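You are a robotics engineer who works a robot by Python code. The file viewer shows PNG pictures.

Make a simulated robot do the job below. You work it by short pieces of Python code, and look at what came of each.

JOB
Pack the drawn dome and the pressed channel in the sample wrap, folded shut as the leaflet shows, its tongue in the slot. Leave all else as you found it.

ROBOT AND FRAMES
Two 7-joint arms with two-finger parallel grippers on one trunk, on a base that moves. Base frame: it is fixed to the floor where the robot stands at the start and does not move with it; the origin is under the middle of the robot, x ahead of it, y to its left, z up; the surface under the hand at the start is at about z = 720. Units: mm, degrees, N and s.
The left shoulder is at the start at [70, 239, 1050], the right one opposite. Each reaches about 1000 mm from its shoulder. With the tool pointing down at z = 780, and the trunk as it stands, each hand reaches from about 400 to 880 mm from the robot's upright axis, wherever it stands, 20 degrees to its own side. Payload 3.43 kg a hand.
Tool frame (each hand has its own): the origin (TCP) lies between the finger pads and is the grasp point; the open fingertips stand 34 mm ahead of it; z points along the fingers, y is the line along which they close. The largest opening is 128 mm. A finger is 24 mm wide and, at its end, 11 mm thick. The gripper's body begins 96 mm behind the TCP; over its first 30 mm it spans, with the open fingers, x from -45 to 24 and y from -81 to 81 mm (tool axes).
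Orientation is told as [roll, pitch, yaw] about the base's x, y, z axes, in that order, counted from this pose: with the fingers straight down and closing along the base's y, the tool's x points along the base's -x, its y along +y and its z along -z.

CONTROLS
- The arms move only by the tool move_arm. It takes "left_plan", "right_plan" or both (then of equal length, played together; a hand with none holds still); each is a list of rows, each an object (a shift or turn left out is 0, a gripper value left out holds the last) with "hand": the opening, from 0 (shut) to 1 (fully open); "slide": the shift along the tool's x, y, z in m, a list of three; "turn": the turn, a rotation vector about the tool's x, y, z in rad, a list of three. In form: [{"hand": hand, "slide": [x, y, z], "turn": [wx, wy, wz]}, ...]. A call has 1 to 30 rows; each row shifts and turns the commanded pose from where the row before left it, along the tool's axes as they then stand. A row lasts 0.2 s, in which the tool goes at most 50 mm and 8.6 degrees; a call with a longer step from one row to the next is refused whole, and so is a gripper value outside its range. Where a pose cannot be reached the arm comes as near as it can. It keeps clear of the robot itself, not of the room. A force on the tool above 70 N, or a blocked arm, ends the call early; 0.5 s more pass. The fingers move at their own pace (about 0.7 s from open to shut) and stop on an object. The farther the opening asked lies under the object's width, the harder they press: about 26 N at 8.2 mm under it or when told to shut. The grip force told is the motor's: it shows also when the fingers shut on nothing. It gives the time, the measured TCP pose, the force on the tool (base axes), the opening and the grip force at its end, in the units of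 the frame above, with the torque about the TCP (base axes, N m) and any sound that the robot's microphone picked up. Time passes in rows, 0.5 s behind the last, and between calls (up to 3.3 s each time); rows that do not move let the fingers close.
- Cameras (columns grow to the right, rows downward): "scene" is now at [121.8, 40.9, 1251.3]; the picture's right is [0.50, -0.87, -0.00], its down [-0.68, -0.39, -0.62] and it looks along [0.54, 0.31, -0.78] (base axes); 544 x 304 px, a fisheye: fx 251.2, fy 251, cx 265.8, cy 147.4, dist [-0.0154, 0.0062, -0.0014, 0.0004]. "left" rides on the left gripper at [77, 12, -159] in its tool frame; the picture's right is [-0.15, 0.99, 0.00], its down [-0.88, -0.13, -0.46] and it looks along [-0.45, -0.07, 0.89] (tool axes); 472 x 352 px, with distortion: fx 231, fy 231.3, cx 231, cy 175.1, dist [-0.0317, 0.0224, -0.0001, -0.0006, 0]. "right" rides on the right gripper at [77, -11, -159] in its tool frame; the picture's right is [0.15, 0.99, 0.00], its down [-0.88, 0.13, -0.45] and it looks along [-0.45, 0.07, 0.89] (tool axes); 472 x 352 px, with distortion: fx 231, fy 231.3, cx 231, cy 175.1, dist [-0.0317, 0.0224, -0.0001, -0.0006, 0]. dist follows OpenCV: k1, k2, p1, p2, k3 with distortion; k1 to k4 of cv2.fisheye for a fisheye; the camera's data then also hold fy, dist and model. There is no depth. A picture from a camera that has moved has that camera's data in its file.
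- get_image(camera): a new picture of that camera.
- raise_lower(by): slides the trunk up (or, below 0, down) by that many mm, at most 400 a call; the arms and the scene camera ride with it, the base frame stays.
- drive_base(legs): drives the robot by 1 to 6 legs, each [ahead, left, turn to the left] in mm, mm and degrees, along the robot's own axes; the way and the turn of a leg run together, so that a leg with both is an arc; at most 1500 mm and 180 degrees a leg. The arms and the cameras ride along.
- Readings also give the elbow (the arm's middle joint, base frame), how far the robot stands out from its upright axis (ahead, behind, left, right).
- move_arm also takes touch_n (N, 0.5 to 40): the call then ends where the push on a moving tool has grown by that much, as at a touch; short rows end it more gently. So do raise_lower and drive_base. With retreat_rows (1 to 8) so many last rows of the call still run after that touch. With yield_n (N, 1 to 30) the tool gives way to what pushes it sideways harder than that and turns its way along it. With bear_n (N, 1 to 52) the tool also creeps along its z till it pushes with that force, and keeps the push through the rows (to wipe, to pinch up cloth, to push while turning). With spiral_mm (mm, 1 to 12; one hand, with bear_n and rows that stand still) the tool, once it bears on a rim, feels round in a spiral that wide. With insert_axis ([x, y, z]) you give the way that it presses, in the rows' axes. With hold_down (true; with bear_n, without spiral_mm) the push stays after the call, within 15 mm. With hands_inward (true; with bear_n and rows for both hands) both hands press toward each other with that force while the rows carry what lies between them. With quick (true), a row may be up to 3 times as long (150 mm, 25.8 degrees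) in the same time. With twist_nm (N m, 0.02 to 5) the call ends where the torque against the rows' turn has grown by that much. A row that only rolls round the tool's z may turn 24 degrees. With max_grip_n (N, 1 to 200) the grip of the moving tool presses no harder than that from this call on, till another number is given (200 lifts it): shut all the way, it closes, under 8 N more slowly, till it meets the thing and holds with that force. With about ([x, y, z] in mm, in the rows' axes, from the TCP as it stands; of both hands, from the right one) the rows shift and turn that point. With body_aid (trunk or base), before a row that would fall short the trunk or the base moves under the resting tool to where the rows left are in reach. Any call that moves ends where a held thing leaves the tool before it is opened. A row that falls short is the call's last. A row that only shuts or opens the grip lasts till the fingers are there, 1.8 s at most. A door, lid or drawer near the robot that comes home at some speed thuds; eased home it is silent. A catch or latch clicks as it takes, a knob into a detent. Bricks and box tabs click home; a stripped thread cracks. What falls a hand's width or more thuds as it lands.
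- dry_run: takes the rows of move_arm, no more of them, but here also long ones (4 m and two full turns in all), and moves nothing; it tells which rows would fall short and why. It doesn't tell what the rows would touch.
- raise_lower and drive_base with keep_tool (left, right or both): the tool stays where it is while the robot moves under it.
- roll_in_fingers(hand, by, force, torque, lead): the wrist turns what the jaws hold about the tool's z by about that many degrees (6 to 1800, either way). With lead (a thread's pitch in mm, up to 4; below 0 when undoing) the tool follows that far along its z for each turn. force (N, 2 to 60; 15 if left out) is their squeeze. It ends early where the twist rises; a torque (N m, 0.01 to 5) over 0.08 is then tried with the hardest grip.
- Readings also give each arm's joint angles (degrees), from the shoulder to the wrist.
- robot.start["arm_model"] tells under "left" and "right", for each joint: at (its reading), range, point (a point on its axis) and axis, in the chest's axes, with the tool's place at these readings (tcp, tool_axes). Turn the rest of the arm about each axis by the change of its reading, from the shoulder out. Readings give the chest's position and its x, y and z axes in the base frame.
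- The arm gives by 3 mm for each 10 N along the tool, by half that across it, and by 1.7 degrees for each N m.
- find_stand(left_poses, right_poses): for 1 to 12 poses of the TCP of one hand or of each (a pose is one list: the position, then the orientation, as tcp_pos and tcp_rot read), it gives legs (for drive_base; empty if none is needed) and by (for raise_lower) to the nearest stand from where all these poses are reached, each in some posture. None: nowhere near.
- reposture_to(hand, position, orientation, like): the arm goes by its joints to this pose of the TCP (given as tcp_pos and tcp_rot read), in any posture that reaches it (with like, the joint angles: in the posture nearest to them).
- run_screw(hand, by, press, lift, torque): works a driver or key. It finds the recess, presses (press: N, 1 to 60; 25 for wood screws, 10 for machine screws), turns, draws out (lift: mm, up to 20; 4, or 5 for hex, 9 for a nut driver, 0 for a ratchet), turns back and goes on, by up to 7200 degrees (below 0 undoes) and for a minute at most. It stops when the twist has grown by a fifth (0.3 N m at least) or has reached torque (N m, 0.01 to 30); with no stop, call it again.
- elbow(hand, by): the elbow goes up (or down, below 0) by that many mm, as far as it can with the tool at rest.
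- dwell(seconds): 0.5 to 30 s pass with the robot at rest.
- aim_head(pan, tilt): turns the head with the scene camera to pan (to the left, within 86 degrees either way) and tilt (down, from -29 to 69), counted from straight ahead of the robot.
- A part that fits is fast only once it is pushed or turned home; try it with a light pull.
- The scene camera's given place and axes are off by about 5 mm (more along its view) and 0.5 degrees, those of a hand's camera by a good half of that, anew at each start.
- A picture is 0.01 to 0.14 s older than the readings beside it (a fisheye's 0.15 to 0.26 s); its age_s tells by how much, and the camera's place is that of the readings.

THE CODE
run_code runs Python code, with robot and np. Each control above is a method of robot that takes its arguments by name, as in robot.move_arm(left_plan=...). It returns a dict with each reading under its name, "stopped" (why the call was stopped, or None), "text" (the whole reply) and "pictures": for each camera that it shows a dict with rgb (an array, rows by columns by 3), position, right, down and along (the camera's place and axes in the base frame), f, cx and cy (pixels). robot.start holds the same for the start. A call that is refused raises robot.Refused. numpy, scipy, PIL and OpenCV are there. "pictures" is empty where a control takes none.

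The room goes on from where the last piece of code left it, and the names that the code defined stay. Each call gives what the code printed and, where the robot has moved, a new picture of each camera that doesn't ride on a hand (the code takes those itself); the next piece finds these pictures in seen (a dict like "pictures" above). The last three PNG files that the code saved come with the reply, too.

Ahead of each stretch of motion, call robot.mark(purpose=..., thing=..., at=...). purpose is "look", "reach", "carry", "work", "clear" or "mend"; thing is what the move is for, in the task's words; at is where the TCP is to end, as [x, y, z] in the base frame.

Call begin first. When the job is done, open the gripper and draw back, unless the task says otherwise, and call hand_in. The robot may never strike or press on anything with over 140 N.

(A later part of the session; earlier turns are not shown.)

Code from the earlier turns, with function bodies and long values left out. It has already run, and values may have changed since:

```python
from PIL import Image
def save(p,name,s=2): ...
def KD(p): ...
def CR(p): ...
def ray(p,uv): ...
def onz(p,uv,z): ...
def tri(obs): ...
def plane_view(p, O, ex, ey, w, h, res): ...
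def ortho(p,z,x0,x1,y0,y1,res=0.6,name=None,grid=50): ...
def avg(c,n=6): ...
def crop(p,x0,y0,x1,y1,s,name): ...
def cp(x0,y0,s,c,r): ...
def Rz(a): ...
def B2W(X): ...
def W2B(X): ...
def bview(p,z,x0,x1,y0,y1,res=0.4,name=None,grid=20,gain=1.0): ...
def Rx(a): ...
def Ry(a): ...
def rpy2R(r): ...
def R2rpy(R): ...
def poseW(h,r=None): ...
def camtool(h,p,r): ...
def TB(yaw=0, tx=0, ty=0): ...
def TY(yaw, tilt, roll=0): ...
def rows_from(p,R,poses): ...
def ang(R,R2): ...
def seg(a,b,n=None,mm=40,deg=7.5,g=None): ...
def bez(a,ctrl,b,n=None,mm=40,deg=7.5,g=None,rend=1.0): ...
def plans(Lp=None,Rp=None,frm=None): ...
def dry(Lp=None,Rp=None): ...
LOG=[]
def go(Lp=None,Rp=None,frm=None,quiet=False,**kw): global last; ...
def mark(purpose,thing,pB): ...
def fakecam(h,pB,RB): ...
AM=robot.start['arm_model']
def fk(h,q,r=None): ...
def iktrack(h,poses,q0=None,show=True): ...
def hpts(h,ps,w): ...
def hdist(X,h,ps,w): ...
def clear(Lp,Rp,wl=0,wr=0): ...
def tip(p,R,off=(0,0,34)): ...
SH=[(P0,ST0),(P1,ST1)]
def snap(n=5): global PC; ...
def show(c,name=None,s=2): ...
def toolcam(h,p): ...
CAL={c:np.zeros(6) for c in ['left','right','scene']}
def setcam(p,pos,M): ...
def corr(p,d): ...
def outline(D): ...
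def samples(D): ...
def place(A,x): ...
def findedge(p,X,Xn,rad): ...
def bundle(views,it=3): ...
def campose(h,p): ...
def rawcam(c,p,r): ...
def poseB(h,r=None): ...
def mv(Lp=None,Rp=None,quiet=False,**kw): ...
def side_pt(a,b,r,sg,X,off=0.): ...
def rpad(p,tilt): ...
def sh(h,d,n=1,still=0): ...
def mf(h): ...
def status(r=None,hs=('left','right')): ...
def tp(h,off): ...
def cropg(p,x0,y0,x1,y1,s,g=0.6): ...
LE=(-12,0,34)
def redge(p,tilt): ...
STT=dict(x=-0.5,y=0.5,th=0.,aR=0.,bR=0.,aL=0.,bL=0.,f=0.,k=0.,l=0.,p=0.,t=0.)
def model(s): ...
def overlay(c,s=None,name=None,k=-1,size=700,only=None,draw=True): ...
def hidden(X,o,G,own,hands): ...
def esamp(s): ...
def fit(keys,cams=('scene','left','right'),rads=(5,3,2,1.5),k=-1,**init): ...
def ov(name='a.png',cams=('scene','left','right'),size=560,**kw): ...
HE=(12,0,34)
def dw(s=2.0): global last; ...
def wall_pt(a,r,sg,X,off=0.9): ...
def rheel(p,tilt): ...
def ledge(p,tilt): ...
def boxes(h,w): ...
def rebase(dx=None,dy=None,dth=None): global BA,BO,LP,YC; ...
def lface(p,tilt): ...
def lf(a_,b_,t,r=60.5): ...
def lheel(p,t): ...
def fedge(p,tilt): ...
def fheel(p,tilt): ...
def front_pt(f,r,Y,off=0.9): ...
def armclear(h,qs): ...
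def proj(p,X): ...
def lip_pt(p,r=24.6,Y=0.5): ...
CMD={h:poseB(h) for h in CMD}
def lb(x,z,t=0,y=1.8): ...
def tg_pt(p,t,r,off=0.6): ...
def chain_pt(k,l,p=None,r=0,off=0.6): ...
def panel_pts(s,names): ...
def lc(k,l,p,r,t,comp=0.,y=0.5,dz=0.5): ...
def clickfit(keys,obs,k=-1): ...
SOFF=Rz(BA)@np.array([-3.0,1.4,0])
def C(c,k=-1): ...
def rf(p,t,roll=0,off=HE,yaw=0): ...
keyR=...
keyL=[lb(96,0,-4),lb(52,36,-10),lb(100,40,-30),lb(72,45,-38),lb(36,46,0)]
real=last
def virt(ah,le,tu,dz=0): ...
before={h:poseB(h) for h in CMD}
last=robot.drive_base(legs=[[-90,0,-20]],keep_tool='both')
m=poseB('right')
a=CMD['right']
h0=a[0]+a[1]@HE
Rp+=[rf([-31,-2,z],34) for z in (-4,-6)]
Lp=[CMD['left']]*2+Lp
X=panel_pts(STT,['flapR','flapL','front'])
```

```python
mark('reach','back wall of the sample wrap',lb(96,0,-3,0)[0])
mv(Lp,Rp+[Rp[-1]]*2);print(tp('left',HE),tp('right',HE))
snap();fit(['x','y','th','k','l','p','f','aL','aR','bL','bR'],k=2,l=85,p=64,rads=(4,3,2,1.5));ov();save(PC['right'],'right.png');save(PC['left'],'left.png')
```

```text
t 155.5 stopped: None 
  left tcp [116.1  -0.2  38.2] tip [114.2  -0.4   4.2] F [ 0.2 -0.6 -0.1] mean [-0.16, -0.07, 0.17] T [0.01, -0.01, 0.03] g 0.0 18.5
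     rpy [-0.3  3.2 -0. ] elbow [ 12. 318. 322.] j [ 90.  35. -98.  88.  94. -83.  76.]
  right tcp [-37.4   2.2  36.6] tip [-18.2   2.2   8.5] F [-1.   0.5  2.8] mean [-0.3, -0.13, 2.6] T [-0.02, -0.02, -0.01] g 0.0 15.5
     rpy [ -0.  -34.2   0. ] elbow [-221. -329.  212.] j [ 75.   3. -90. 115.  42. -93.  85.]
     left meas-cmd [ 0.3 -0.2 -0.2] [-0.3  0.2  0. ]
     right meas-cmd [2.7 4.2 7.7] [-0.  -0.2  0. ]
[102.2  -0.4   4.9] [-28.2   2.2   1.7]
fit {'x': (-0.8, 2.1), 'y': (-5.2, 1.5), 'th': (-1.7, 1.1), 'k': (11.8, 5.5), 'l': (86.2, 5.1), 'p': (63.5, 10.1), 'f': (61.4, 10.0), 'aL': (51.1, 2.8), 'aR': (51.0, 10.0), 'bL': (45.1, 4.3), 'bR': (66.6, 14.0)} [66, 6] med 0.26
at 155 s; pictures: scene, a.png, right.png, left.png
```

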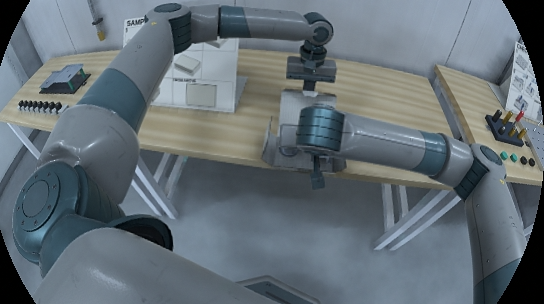

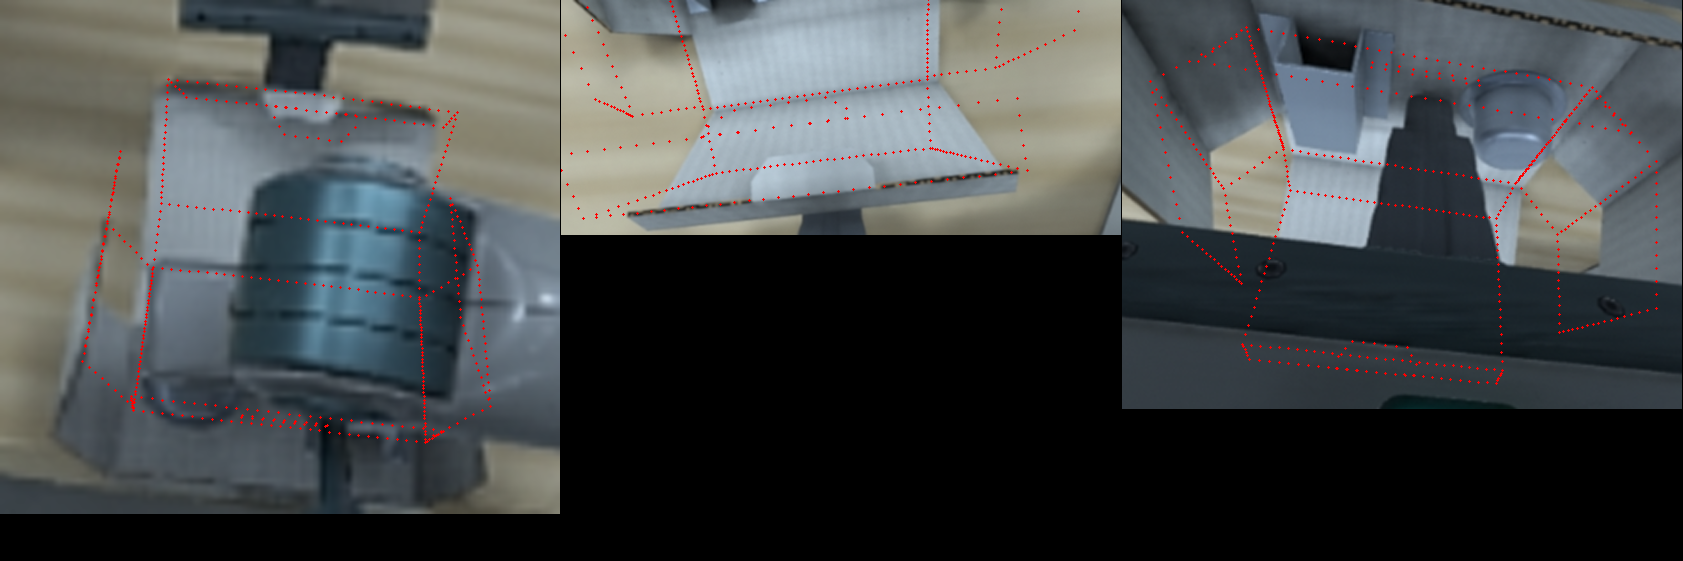

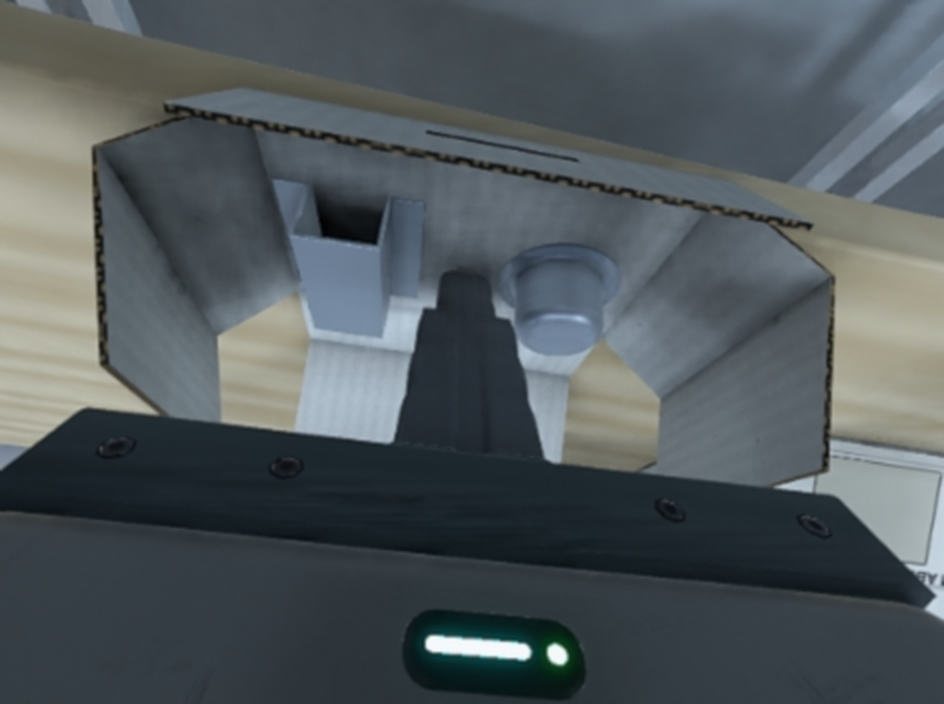

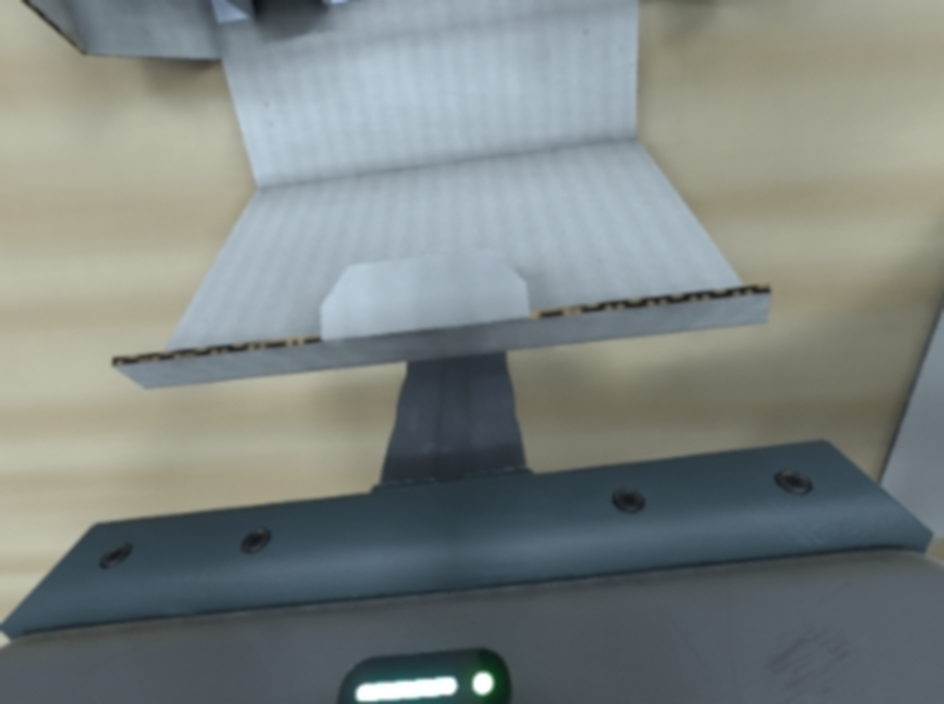

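```python
import inspect
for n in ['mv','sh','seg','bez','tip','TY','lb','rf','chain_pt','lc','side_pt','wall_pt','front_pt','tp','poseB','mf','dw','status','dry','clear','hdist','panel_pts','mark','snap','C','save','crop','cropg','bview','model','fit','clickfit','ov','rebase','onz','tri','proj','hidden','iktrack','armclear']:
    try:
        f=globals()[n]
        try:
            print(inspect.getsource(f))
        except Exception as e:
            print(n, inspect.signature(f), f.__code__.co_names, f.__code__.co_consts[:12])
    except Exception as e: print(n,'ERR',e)
status()
snap()
for c in ['scene','left','right']: save(PC[c],c)
```

```text
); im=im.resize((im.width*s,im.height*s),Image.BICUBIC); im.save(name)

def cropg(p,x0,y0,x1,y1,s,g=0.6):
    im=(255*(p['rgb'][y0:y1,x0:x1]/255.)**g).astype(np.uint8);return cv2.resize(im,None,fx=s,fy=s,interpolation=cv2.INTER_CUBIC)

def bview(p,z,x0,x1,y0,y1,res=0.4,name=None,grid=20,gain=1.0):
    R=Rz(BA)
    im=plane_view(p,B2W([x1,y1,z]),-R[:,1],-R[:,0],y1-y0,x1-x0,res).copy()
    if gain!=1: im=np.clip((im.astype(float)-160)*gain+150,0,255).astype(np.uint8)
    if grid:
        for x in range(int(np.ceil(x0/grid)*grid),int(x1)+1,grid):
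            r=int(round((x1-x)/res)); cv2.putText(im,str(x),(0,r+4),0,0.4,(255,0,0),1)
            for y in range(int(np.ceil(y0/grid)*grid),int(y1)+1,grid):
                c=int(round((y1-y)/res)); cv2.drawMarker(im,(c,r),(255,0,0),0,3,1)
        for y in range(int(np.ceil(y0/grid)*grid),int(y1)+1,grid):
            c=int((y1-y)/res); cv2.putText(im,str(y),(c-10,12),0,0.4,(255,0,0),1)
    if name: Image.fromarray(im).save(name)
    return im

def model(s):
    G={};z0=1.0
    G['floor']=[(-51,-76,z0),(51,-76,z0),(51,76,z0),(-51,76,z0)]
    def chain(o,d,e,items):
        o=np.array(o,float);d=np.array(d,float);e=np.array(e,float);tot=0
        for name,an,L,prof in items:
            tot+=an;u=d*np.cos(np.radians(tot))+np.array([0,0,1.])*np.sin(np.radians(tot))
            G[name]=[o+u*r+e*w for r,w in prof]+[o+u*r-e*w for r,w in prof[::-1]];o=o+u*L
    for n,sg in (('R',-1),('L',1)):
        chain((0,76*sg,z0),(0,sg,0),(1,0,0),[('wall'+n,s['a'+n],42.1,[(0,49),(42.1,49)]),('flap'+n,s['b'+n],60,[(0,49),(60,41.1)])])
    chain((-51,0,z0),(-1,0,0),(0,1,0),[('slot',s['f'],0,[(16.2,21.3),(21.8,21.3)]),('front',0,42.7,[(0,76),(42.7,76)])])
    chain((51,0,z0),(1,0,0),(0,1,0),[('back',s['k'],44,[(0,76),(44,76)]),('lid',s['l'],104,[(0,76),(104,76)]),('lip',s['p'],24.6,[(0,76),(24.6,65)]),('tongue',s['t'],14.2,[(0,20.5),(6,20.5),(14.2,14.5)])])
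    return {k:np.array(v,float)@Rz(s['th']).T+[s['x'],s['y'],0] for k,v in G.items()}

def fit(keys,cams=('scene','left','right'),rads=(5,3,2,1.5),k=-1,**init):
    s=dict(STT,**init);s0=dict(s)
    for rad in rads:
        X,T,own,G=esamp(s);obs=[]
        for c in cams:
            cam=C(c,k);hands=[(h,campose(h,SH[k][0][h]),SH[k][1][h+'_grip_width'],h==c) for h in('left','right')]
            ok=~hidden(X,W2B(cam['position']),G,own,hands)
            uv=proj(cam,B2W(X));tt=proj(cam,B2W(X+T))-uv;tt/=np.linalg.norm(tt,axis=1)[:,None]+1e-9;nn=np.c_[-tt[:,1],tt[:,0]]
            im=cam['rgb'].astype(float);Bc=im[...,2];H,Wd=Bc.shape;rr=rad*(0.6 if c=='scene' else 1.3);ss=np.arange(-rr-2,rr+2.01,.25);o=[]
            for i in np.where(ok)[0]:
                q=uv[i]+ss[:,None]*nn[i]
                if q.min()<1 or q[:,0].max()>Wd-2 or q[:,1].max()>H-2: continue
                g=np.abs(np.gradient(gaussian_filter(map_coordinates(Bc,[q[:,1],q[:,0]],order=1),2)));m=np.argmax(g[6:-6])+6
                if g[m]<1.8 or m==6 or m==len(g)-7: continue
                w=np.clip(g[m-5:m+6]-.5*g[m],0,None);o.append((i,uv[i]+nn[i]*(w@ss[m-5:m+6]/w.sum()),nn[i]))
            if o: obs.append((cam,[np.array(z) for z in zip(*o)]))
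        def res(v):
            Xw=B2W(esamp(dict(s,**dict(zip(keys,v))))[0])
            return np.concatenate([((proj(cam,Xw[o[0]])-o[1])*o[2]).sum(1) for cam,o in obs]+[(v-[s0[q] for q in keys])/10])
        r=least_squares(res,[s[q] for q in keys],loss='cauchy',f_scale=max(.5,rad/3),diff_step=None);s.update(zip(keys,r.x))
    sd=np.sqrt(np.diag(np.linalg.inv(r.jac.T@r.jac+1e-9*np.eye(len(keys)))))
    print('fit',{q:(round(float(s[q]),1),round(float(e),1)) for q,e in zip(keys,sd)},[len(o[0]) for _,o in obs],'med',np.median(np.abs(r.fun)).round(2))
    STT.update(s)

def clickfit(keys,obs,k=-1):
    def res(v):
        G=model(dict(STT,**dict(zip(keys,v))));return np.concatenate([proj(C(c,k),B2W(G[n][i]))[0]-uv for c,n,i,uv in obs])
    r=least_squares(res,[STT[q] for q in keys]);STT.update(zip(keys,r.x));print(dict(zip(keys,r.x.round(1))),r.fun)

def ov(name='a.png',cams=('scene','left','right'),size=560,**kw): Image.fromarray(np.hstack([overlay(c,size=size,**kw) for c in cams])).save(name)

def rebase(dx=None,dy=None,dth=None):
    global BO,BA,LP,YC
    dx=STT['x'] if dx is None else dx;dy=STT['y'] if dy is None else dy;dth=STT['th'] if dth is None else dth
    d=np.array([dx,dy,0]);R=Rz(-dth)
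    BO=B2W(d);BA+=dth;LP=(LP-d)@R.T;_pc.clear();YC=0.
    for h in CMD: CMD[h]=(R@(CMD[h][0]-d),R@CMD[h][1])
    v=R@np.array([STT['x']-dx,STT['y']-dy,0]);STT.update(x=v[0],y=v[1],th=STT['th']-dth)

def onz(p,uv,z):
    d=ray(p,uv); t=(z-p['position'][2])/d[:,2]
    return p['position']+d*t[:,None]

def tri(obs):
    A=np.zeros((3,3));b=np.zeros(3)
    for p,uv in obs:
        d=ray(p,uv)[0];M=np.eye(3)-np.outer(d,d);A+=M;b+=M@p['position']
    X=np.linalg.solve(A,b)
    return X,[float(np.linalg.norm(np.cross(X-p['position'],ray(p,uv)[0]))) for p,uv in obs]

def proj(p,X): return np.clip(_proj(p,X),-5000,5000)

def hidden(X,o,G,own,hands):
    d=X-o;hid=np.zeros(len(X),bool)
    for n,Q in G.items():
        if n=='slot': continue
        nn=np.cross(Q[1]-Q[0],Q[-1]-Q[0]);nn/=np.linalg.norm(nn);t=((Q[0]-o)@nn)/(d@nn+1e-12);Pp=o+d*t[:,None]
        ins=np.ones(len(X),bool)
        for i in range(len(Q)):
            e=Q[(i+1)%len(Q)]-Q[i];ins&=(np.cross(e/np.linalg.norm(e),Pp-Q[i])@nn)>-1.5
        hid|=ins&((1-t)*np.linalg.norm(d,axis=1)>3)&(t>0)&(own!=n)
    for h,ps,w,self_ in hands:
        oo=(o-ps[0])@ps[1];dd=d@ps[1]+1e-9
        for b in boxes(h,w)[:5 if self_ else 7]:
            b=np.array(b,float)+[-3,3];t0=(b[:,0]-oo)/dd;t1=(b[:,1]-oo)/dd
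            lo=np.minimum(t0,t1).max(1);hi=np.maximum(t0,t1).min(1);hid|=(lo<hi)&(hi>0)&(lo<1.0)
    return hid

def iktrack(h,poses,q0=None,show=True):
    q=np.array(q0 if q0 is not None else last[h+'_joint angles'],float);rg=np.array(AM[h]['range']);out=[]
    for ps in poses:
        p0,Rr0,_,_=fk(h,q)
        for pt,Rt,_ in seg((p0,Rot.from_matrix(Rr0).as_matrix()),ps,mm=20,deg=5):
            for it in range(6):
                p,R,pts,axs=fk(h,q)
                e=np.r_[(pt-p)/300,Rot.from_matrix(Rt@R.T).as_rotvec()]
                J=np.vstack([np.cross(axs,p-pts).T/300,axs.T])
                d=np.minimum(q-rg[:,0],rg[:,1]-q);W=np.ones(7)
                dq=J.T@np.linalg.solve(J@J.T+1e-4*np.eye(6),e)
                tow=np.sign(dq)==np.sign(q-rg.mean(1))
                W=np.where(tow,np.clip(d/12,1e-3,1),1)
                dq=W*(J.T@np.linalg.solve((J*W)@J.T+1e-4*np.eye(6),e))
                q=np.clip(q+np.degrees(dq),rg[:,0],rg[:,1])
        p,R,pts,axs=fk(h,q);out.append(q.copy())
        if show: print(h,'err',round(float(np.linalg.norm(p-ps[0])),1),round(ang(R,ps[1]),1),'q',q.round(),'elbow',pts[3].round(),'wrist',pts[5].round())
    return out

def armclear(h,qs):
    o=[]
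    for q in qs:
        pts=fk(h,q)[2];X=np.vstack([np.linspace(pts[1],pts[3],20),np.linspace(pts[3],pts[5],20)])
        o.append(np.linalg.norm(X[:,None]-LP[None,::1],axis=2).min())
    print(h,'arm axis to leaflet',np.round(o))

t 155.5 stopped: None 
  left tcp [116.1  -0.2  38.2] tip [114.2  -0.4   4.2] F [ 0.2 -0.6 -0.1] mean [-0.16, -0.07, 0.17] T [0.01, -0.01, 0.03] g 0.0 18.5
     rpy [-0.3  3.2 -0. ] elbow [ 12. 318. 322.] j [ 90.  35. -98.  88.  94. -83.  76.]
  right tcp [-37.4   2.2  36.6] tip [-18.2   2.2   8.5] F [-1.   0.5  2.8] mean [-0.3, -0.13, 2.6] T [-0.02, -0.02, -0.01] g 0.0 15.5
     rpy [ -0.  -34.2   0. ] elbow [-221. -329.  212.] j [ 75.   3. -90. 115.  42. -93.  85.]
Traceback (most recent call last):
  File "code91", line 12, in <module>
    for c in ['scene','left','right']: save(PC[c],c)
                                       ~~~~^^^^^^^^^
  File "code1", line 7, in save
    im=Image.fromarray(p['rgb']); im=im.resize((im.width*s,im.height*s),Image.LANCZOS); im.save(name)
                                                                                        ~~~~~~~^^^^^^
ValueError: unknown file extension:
at 155 s; pictures: none, as the robot has not moved
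```

```python
for c in ['scene','left','right']: save(PC[c],c+'.png')
```

```text
at 155 s; pictures: scene.png, left.png, right.png
```

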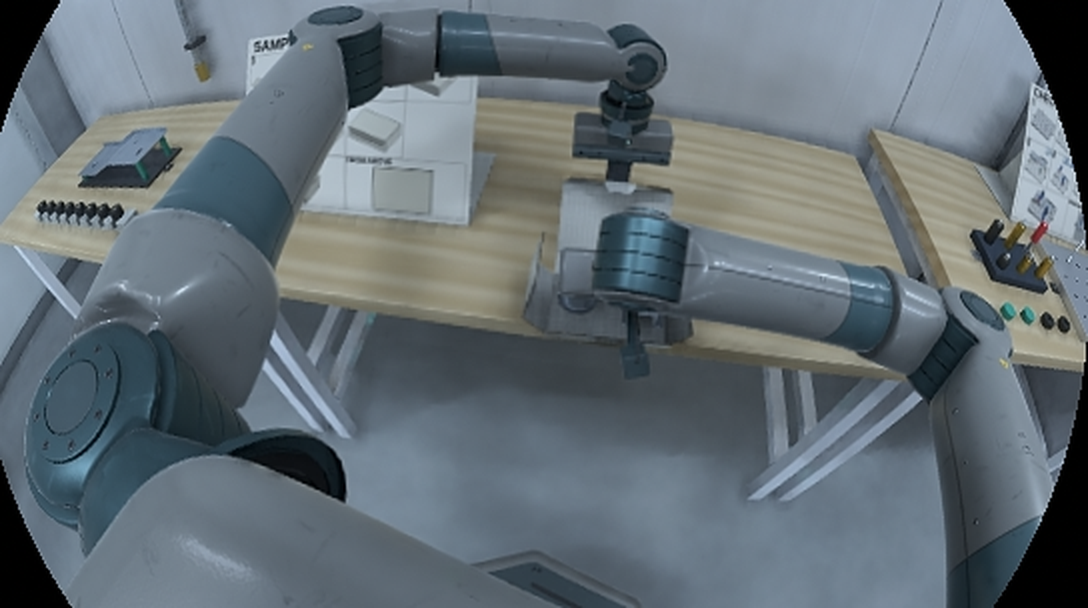

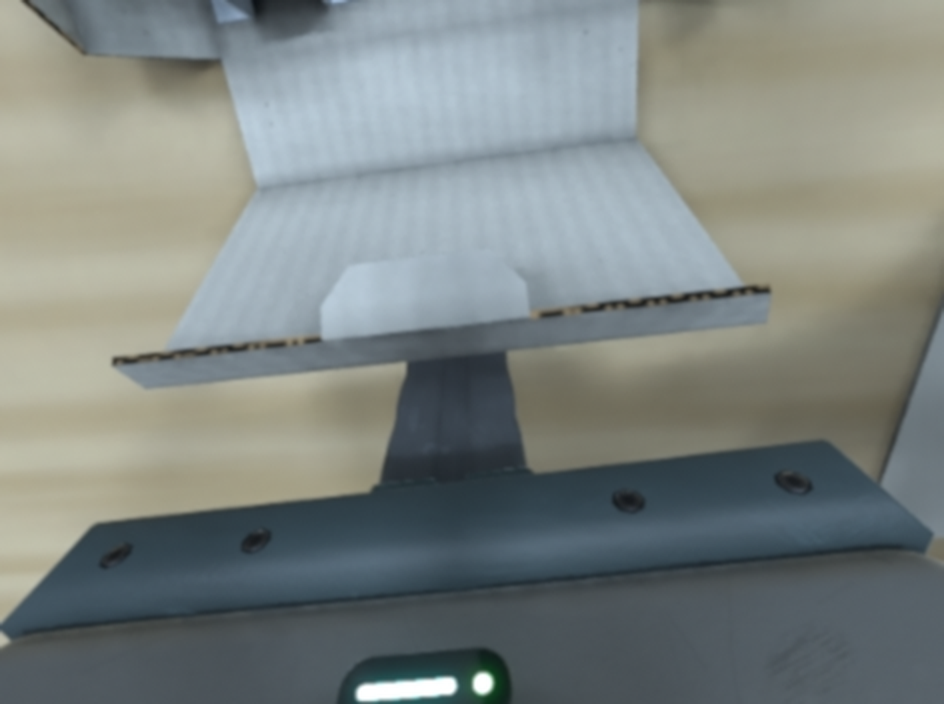

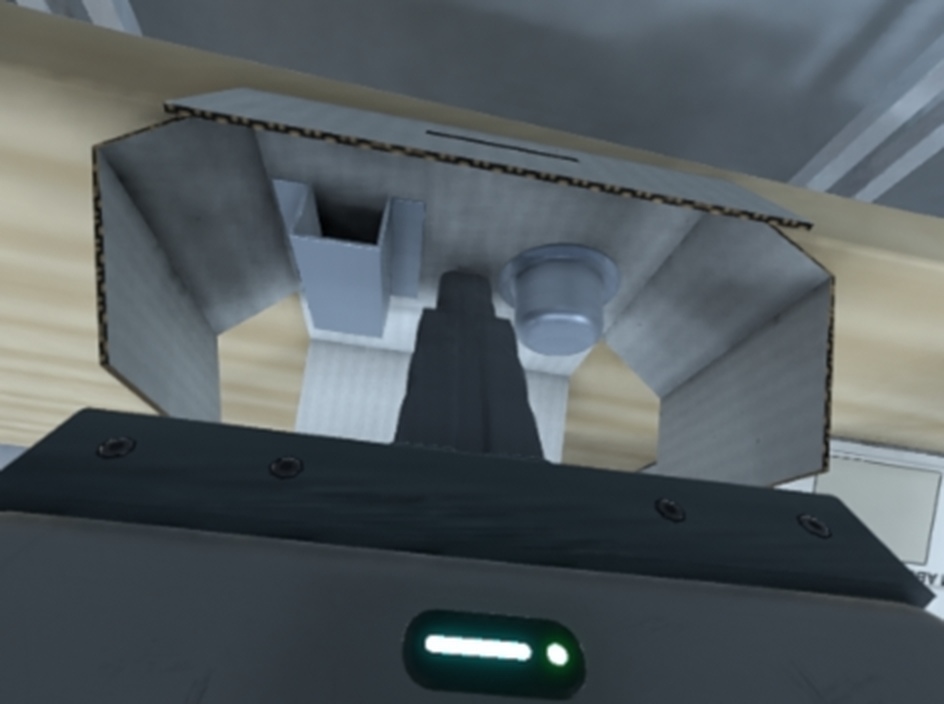

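```python
STT.update(x=0,y=1.5,th=0,aL=46,aR=50,bL=58,bR=60,f=60,k=1,l=82,p=64,t=86)
overlay('right',name='a.png',size=900);overlay('left',name='b.png',size=900);overlay('scene',name='c.png',size=700)
print(CAL,SOFF)
for c in ['left','right']: print(W2B(C(c)['position']))
```

```text
{'left': array([ 0.7, -1.3,  2.8,  0.3,  0.2, -0.1]), 'right': array([-0.7,  4.1,  4.2,  0.3, -0.1,  0.1]), 'scene': array([ 4.8,  0.6,  3.4, -0.1, -0.3,  0. ])} [-3.3  0.2  0. ]
[ 47.8  13.  197.9]
[-184.6   -9.1  126. ]
at 155 s; pictures: a.png, b.png, c.png
```

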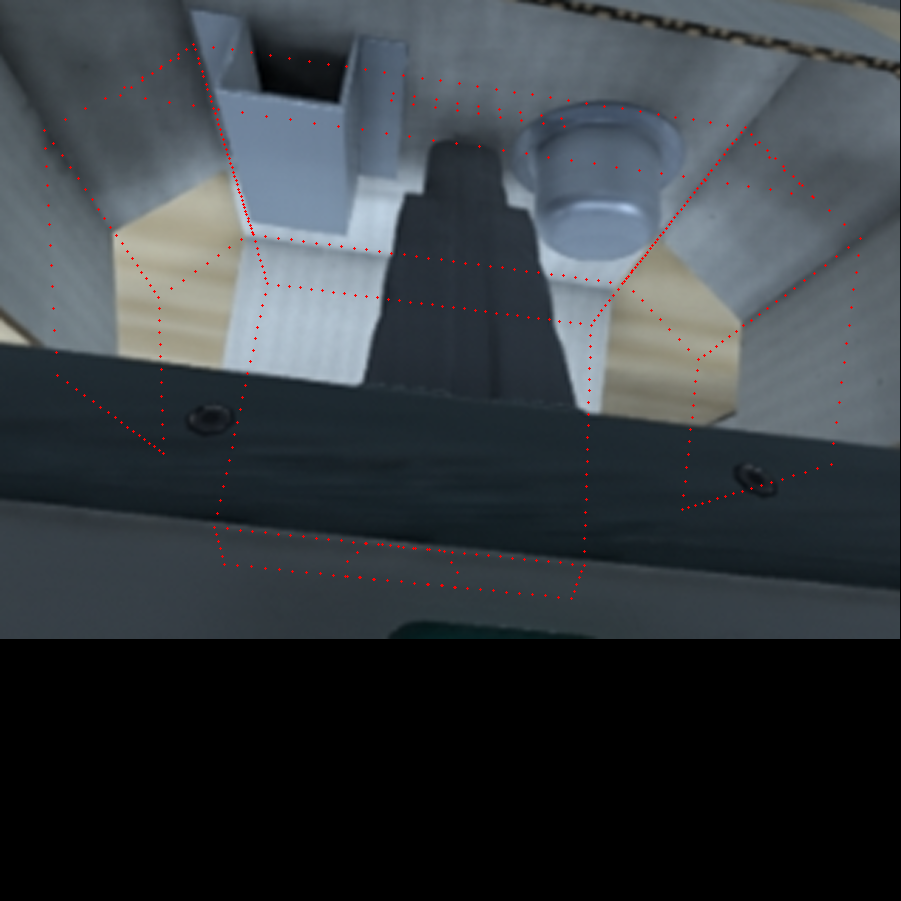

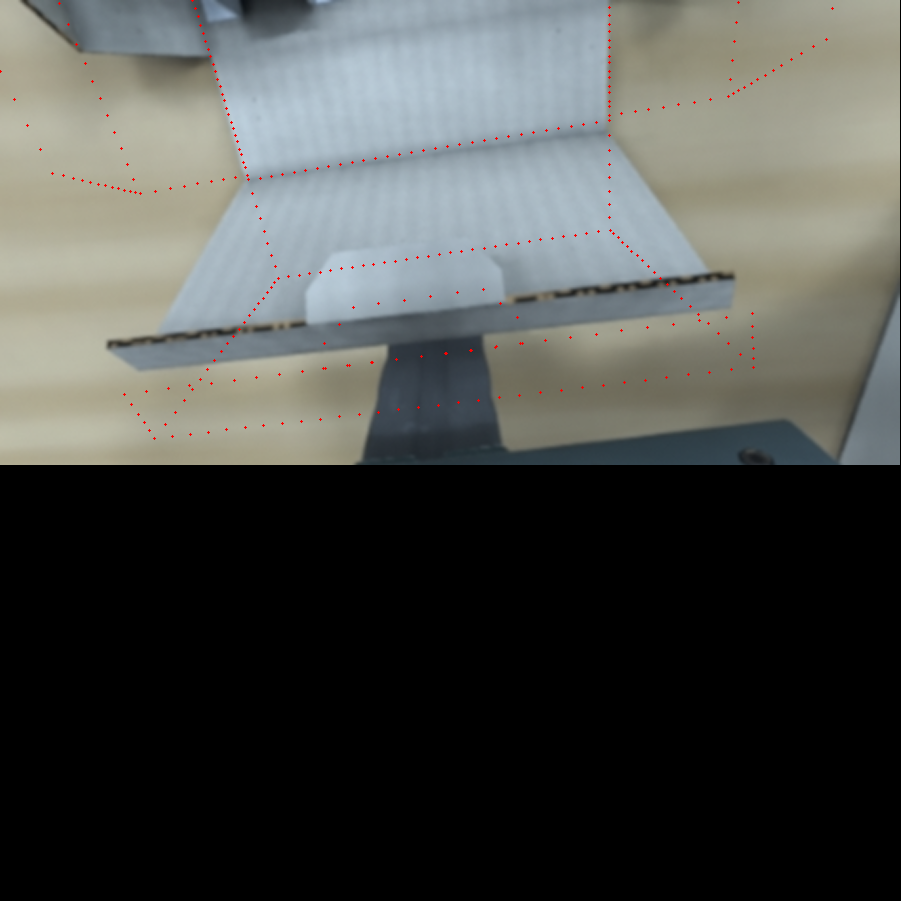

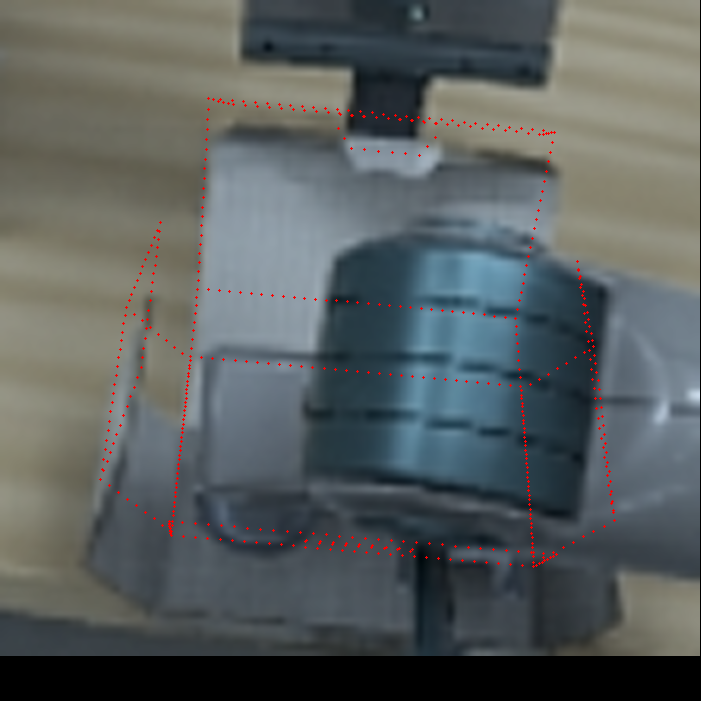

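```python
print([ (i,s[1]['time']) for i,s in enumerate(SH)][-8:])
a=bview(C('right'),0,-140,140,-200,200,0.5,None)
Image.fromarray(a).save('a.png')
ims=[bview(C('scene',k),0,-160,260,-200,400,1.0,None,40) for k in (-4,-3,-1)]
Image.fromarray(np.hstack(ims)).save('b.png')
for l_ in LOG[-5:]: print(str(l_)[:900]);print()
```

```text
[(50, 138.1), (51, 139.1), (52, 140.7), (53, 146.0), (54, 148.0), (55, 151.5), (56, 155.5), (57, 155.5)]
{'stopped': None, 'text': "time: 143.8\nleft_tcp_pos: [538.4, 272.3, 763.4]\nleft_tcp_rot: [0.0, 5.9, 19.7]\nleft_force: [-0.5, -0.8, 0.2]\nleft_mean force: [-0.1, 0.31, -0.38]\nleft_wrist_torque: [-0.04, 0.01, -0.01]\nleft_grip_width: 0.0\nleft_grasp_force: 18.1\nleft_joint angles: [88.5, 3.4, -94.9, 53.8, 96.4, -88.5, 51.9]\nleft_elbow: [256.0, 434.3, 1027.4]\nright_tcp_pos: [296.8, 171.4, 755.1]\nright_tcp_rot: [-0.8, -35.3, 111.9]\nright_force: [0.6, -1.1, 19.2]\nright_mean force: [0.04, -1.02, 18.42]\nright_wrist_torque: [0.14, 0.06, 0.01]\nright_grip_width: 0.0\nright_grasp_force: 14.9\nright_joint angles: [77.5, 41.5, -90.8, 127.3, 81.4, -53.4, -9.1]\nright_elbow: [389.7, -292.6, 965.8]\nright joints allow a turn about the tool's z of: [180.0, -160.0]\ntrunk travel left (down, up): [-522.0, 418.0]\nrobot x, y, heading: [-146.9, 62.6, 18.0]\nstands out: [800.0, 299.0, 309.0, 568.0]

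{'stopped': None, 'text': "time: 146.0\nleft_tcp_pos: [482.2, 251.3, 837.3]\nleft_tcp_rot: [0.1, -0.2, 21.4]\nleft_force: [2.3, 0.8, 2.4]\nleft_wrist_torque: [-0.02, -0.06, 0.0]\nleft_grip_width: 0.0\nleft_grasp_force: 18.6\nleft_joint angles: [96.0, 11.0, -94.1, 78.7, 96.0, -88.2, 70.8]\nleft_elbow: [235.9, 483.5, 1082.1]\nright_tcp_pos: [296.5, 171.4, 755.1]\nright_tcp_rot: [-0.7, -35.2, 111.7]\nright_force: [-0.2, -2.1, 18.8]\nright_wrist_torque: [0.18, 0.04, 0.01]\nright_grip_width: 0.0\nright_grasp_force: 15.2\nright_joint angles: [77.7, 41.5, -90.7, 127.3, 81.8, -53.6, -9.1]\nright_elbow: [389.6, -292.3, 968.0]\nleft joints allow a turn about the tool's z of: [240.0, -100.0]\ntrunk travel left (down, up): [-522.0, 418.0]\nrobot x, y, heading: [-146.9, 62.6, 18.0]\nstands out: [709.0, 299.0, 360.0, 568.0]\nchest position: [-144.0, 59.5, 1039.5]\nchest axes: [[0.9514, 0.3081, -0.0033

{'stopped': None, 'text': "time: 148.0\nleft_tcp_pos: [365.5, 207.1, 842.6]\nleft_tcp_rot: [0.0, 0.0, 21.4]\nleft_force: [0.3, 0.1, 0.6]\nleft_wrist_torque: [0.0, -0.01, -0.01]\nleft_grip_width: 0.0\nleft_grasp_force: 18.5\nleft_joint angles: [97.7, 15.1, -93.8, 104.1, 96.6, -86.4, 92.1]\nleft_elbow: [217.9, 513.0, 1098.4]\nright_tcp_pos: [296.5, 171.4, 755.1]\nright_tcp_rot: [-0.7, -35.4, 111.9]\nright_force: [-0.9, 0.5, 17.9]\nright_wrist_torque: [0.17, 0.09, -0.01]\nright_grip_width: 0.0\nright_grasp_force: 15.0\nright_joint angles: [77.3, 41.5, -90.9, 127.1, 81.5, -53.3, -9.4]\nright_elbow: [391.2, -291.7, 965.9]\nleft joints allow a turn about the tool's z of: [260.0, -80.0]\ntrunk travel left (down, up): [-522.0, 418.0]\nrobot x, y, heading: [-146.9, 62.6, 18.0]\nstands out: [586.0, 299.0, 378.0, 568.0]\nchest position: [-143.9, 58.2, 1042.9]\nchest axes: [[0.9513, 0.3082, -0.003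],

{'stopped': None, 'text': 'time: 151.5\nleft_tcp_pos: [362.6, 203.2, 841.4]\nleft_tcp_rot: [-0.1, 0.2, 21.0]\nleft_force: [0.5, 0.4, 0.8]\nleft_wrist_torque: [0.02, -0.03, -0.05]\nleft_grip_width: 0.0\nleft_grasp_force: 18.4\nleft_joint angles: [98.2, 38.0, -95.8, 104.5, 96.0, -87.5, 89.4]\nleft_elbow: [204.5, 506.7, 1092.0]\nright_tcp_pos: [294.4, 165.5, 756.7]\nright_tcp_rot: [-0.3, -34.9, 110.8]\nright_force: [-0.6, -5.9, 18.4]\nright_wrist_torque: [-0.04, 0.1, -0.03]\nright_grip_width: 0.0\nright_grasp_force: 15.1\nright_joint angles: [78.3, 13.5, -87.9, 93.5, 99.3, -61.4, -38.8]\nright_elbow: [239.2, -279.2, 959.1]\ntrunk travel left (down, up): [-523.0, 417.0]\nrobot x, y, heading: [-235.4, 43.0, -2.4]\nstands out: [645.0, 299.0, 550.0, 370.0]\nchest position: [-234.8, 45.5, 1042.9]\nchest axes: [[0.9991, -0.0413, -0.0032], [0.0413, 0.9991, 0.0002], [0.0032, -0.0003, 1.0]]\nhead pa

{'stopped': None, 'text': "time: 155.5\nleft_tcp_pos: [431.5, 225.3, 758.3]\nleft_tcp_rot: [-0.4, 3.4, 21.1]\nleft_force: [0.4, -0.5, -0.1]\nleft_mean force: [-0.12, -0.12, 0.17]\nleft_wrist_torque: [0.01, -0.01, 0.03]\nleft_grip_width: 0.0\nleft_grasp_force: 18.5\nleft_joint angles: [90.4, 34.9, -97.8, 87.5, 93.8, -82.7, 75.7]\nleft_elbow: [218.9, 485.5, 1041.7]\nright_tcp_pos: [286.1, 174.5, 756.2]\nright_tcp_rot: [0.0, -34.0, 21.3]\nright_force: [-1.1, 0.1, 2.8]\nright_mean force: [-0.23, -0.23, 2.6]\nright_wrist_torque: [-0.01, -0.02, -0.01]\nright_grip_width: 0.0\nright_grasp_force: 15.5\nright_joint angles: [74.9, 3.1, -90.2, 114.7, 41.5, -92.9, 84.8]\nright_elbow: [236.0, -202.2, 932.2]\nleft joints allow a turn about the tool's z of: [240.0, -100.0]\nright joints allow a turn about the tool's z of: [140.0, -220.0]\ntrunk travel left (down, up): [-523.0, 417.0]\nrobot x, y, headin
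at 155 s; pictures: a.png, b.png
```

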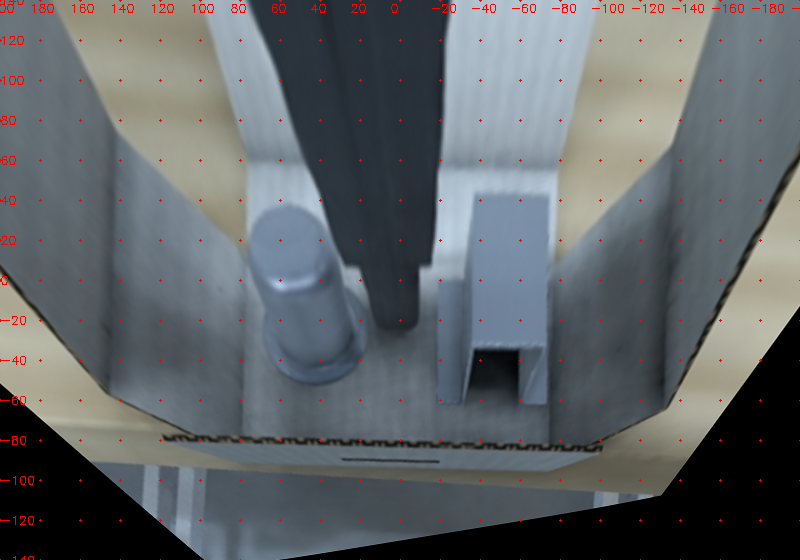

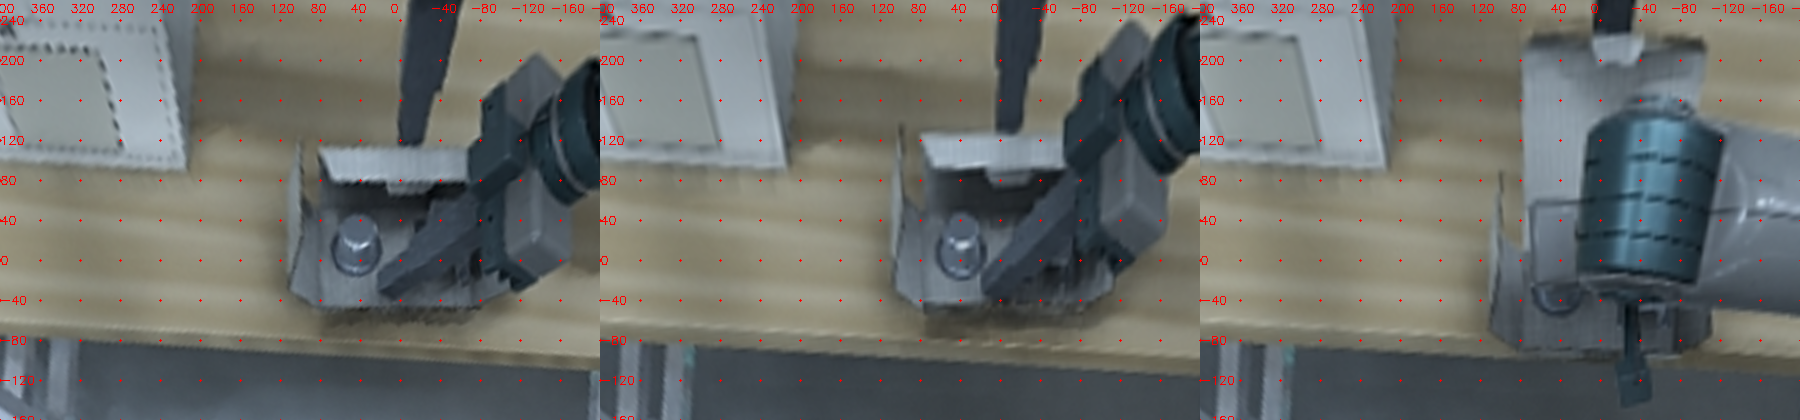

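```python
STT.update(x=-38.5,y=1.5,th=-1,aL=46,aR=50,bL=58,bR=60,f=60,k=1,l=62,p=64,t=86)
fit(['x','y','th','aL','aR','bL','bR','f','k','l','p','t'],cams=('left','right'),rads=(8,5,3,2,1.5))
overlay('right',name='a.png',size=900);overlay('left',name='b.png',size=900);overlay('scene',name='c.png',size=600)
print(AM['right']['range'],AM['left']['range'])
```

```text
fit {'x': (-43.1, 0.1), 'y': (2.4, 0.2), 'th': (-1.5, 0.1), 'aL': (49.9, 1.2), 'aR': (45.7, 0.8), 'bL': (53.2, 1.9), 'bR': (65.1, 1.1), 'f': (64.2, 0.2), 'k': (1.7, 0.3), 'l': (65.0, 0.3), 'p': (47.8, 0.5), 't': (152.5, 0.9)} [130, 268] med 0.39
[[-66.0, 170.0], [-23.0, 147.0], [-147.0, 147.0], [2.0, 144.0], [-164.0, 164.0], [-115.0, 115.0], [-172.0, 172.0]] [[-66.0, 170.0], [-23.0, 147.0], [-147.0, 147.0], [2.0, 144.0], [-164.0, 164.0], [-115.0, 115.0], [-172.0, 172.0]]
at 155 s; pictures: a.png, b.png, c.png
```

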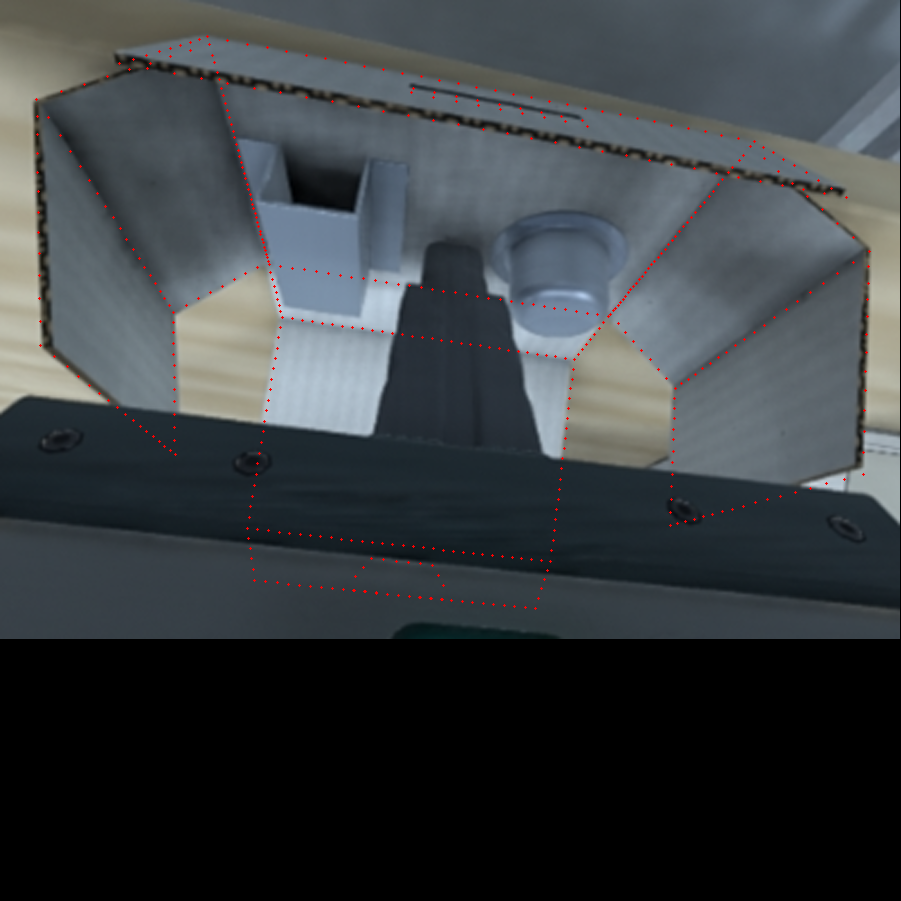

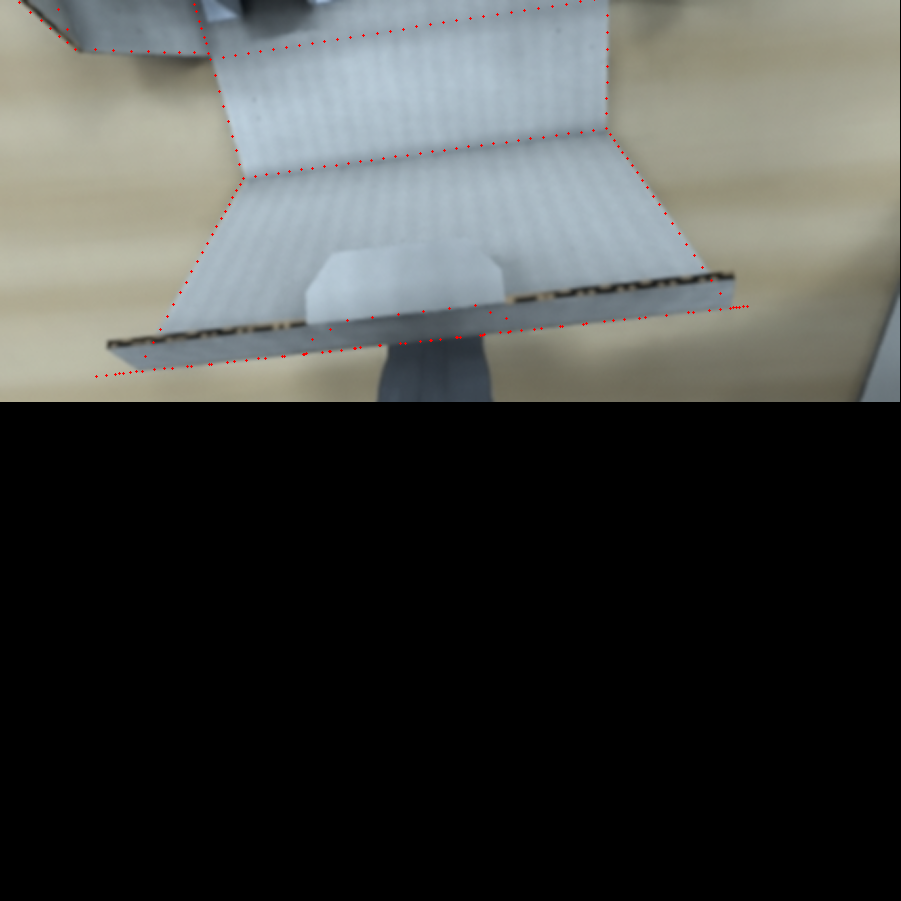

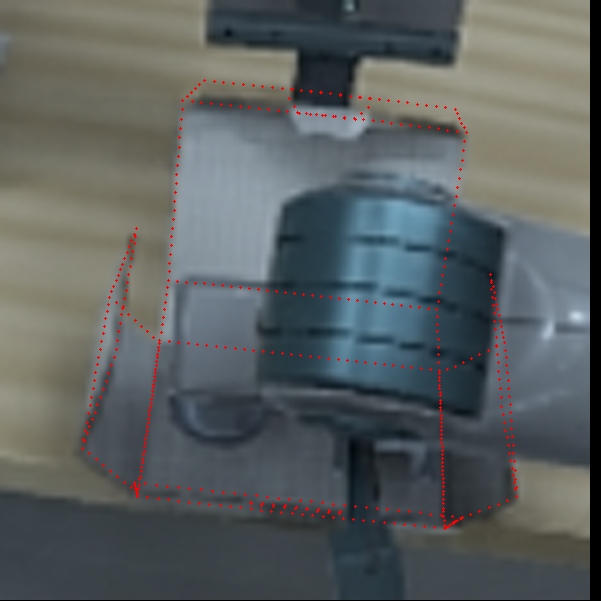

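```python
STT.update(l=69,p=64,t=86)
G=model(STT);print(G['lip'],G['tongue'])
clickfit(['l','p','t'],[('left','lip',1,(770/2,289/2)),('left','lip',2,(112/2,361/2)),('left','lip',0,(771/2,322/2)),('left','lip',3,(147/2,389/2)),('left','tongue',2,(495/2,251/2)),('left','tongue',3,(350/2,266/2))])
fit(['x','y','th','k','l','p','t'],cams=('left','right'),rads=(2,1.5))
overlay('left',name='b.png',size=900)
print(tp('right',HE),tp('left',HE))
qs=iktrack('right',[rf((-28,2.2,1.5),34),rf((12,0,1.5),58)])
```

```text
[[ 88.2  75.1 100.4]
 [ 70.6  64.6 117.9]
 [ 67.3 -65.4 117.9]
 [ 84.3 -76.8 100.4]] [[ 69.5  20.1 117.9]
 [ 65.   20.2 114. ]
 [ 58.6  14.4 108.7]
 [ 57.9 -14.6 108.7]
 [ 63.9 -20.8 114. ]
 [ 68.5 -20.9 117.9]]
{'l': np.float64(64.2), 'p': np.float64(66.0), 't': np.float64(89.8)} [ 1.  -1.3 -2.8  0.  -3.9  2.3 -0.4  1.7 -2.2 -0.2 -0.8  1. ]
fit {'x': (-43.1, 0.1), 'y': (2.4, 0.1), 'th': (-1.4, 0.1), 'k': (1.5, 0.3), 'l': (65.1, 0.3), 'p': (64.5, 0.5), 't': (94.4, 3.6)} [146, 266] med 0.38
[-28.2   2.2   1.7] [102.2  -0.4   4.9]
right err 0.0 0.0 q [ 75.   3. -90. 114.  42. -92.  84.] elbow [-220. -331.  210.] wrist [-169.    2.  232.]
right err 0.0 0.0 q [  71.    4. -101.  117.   10.  -90.   93.] elbow [-232. -337.  179.] wrist [-211.   -0.  155.]
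at 155 s; pictures: b.png
```

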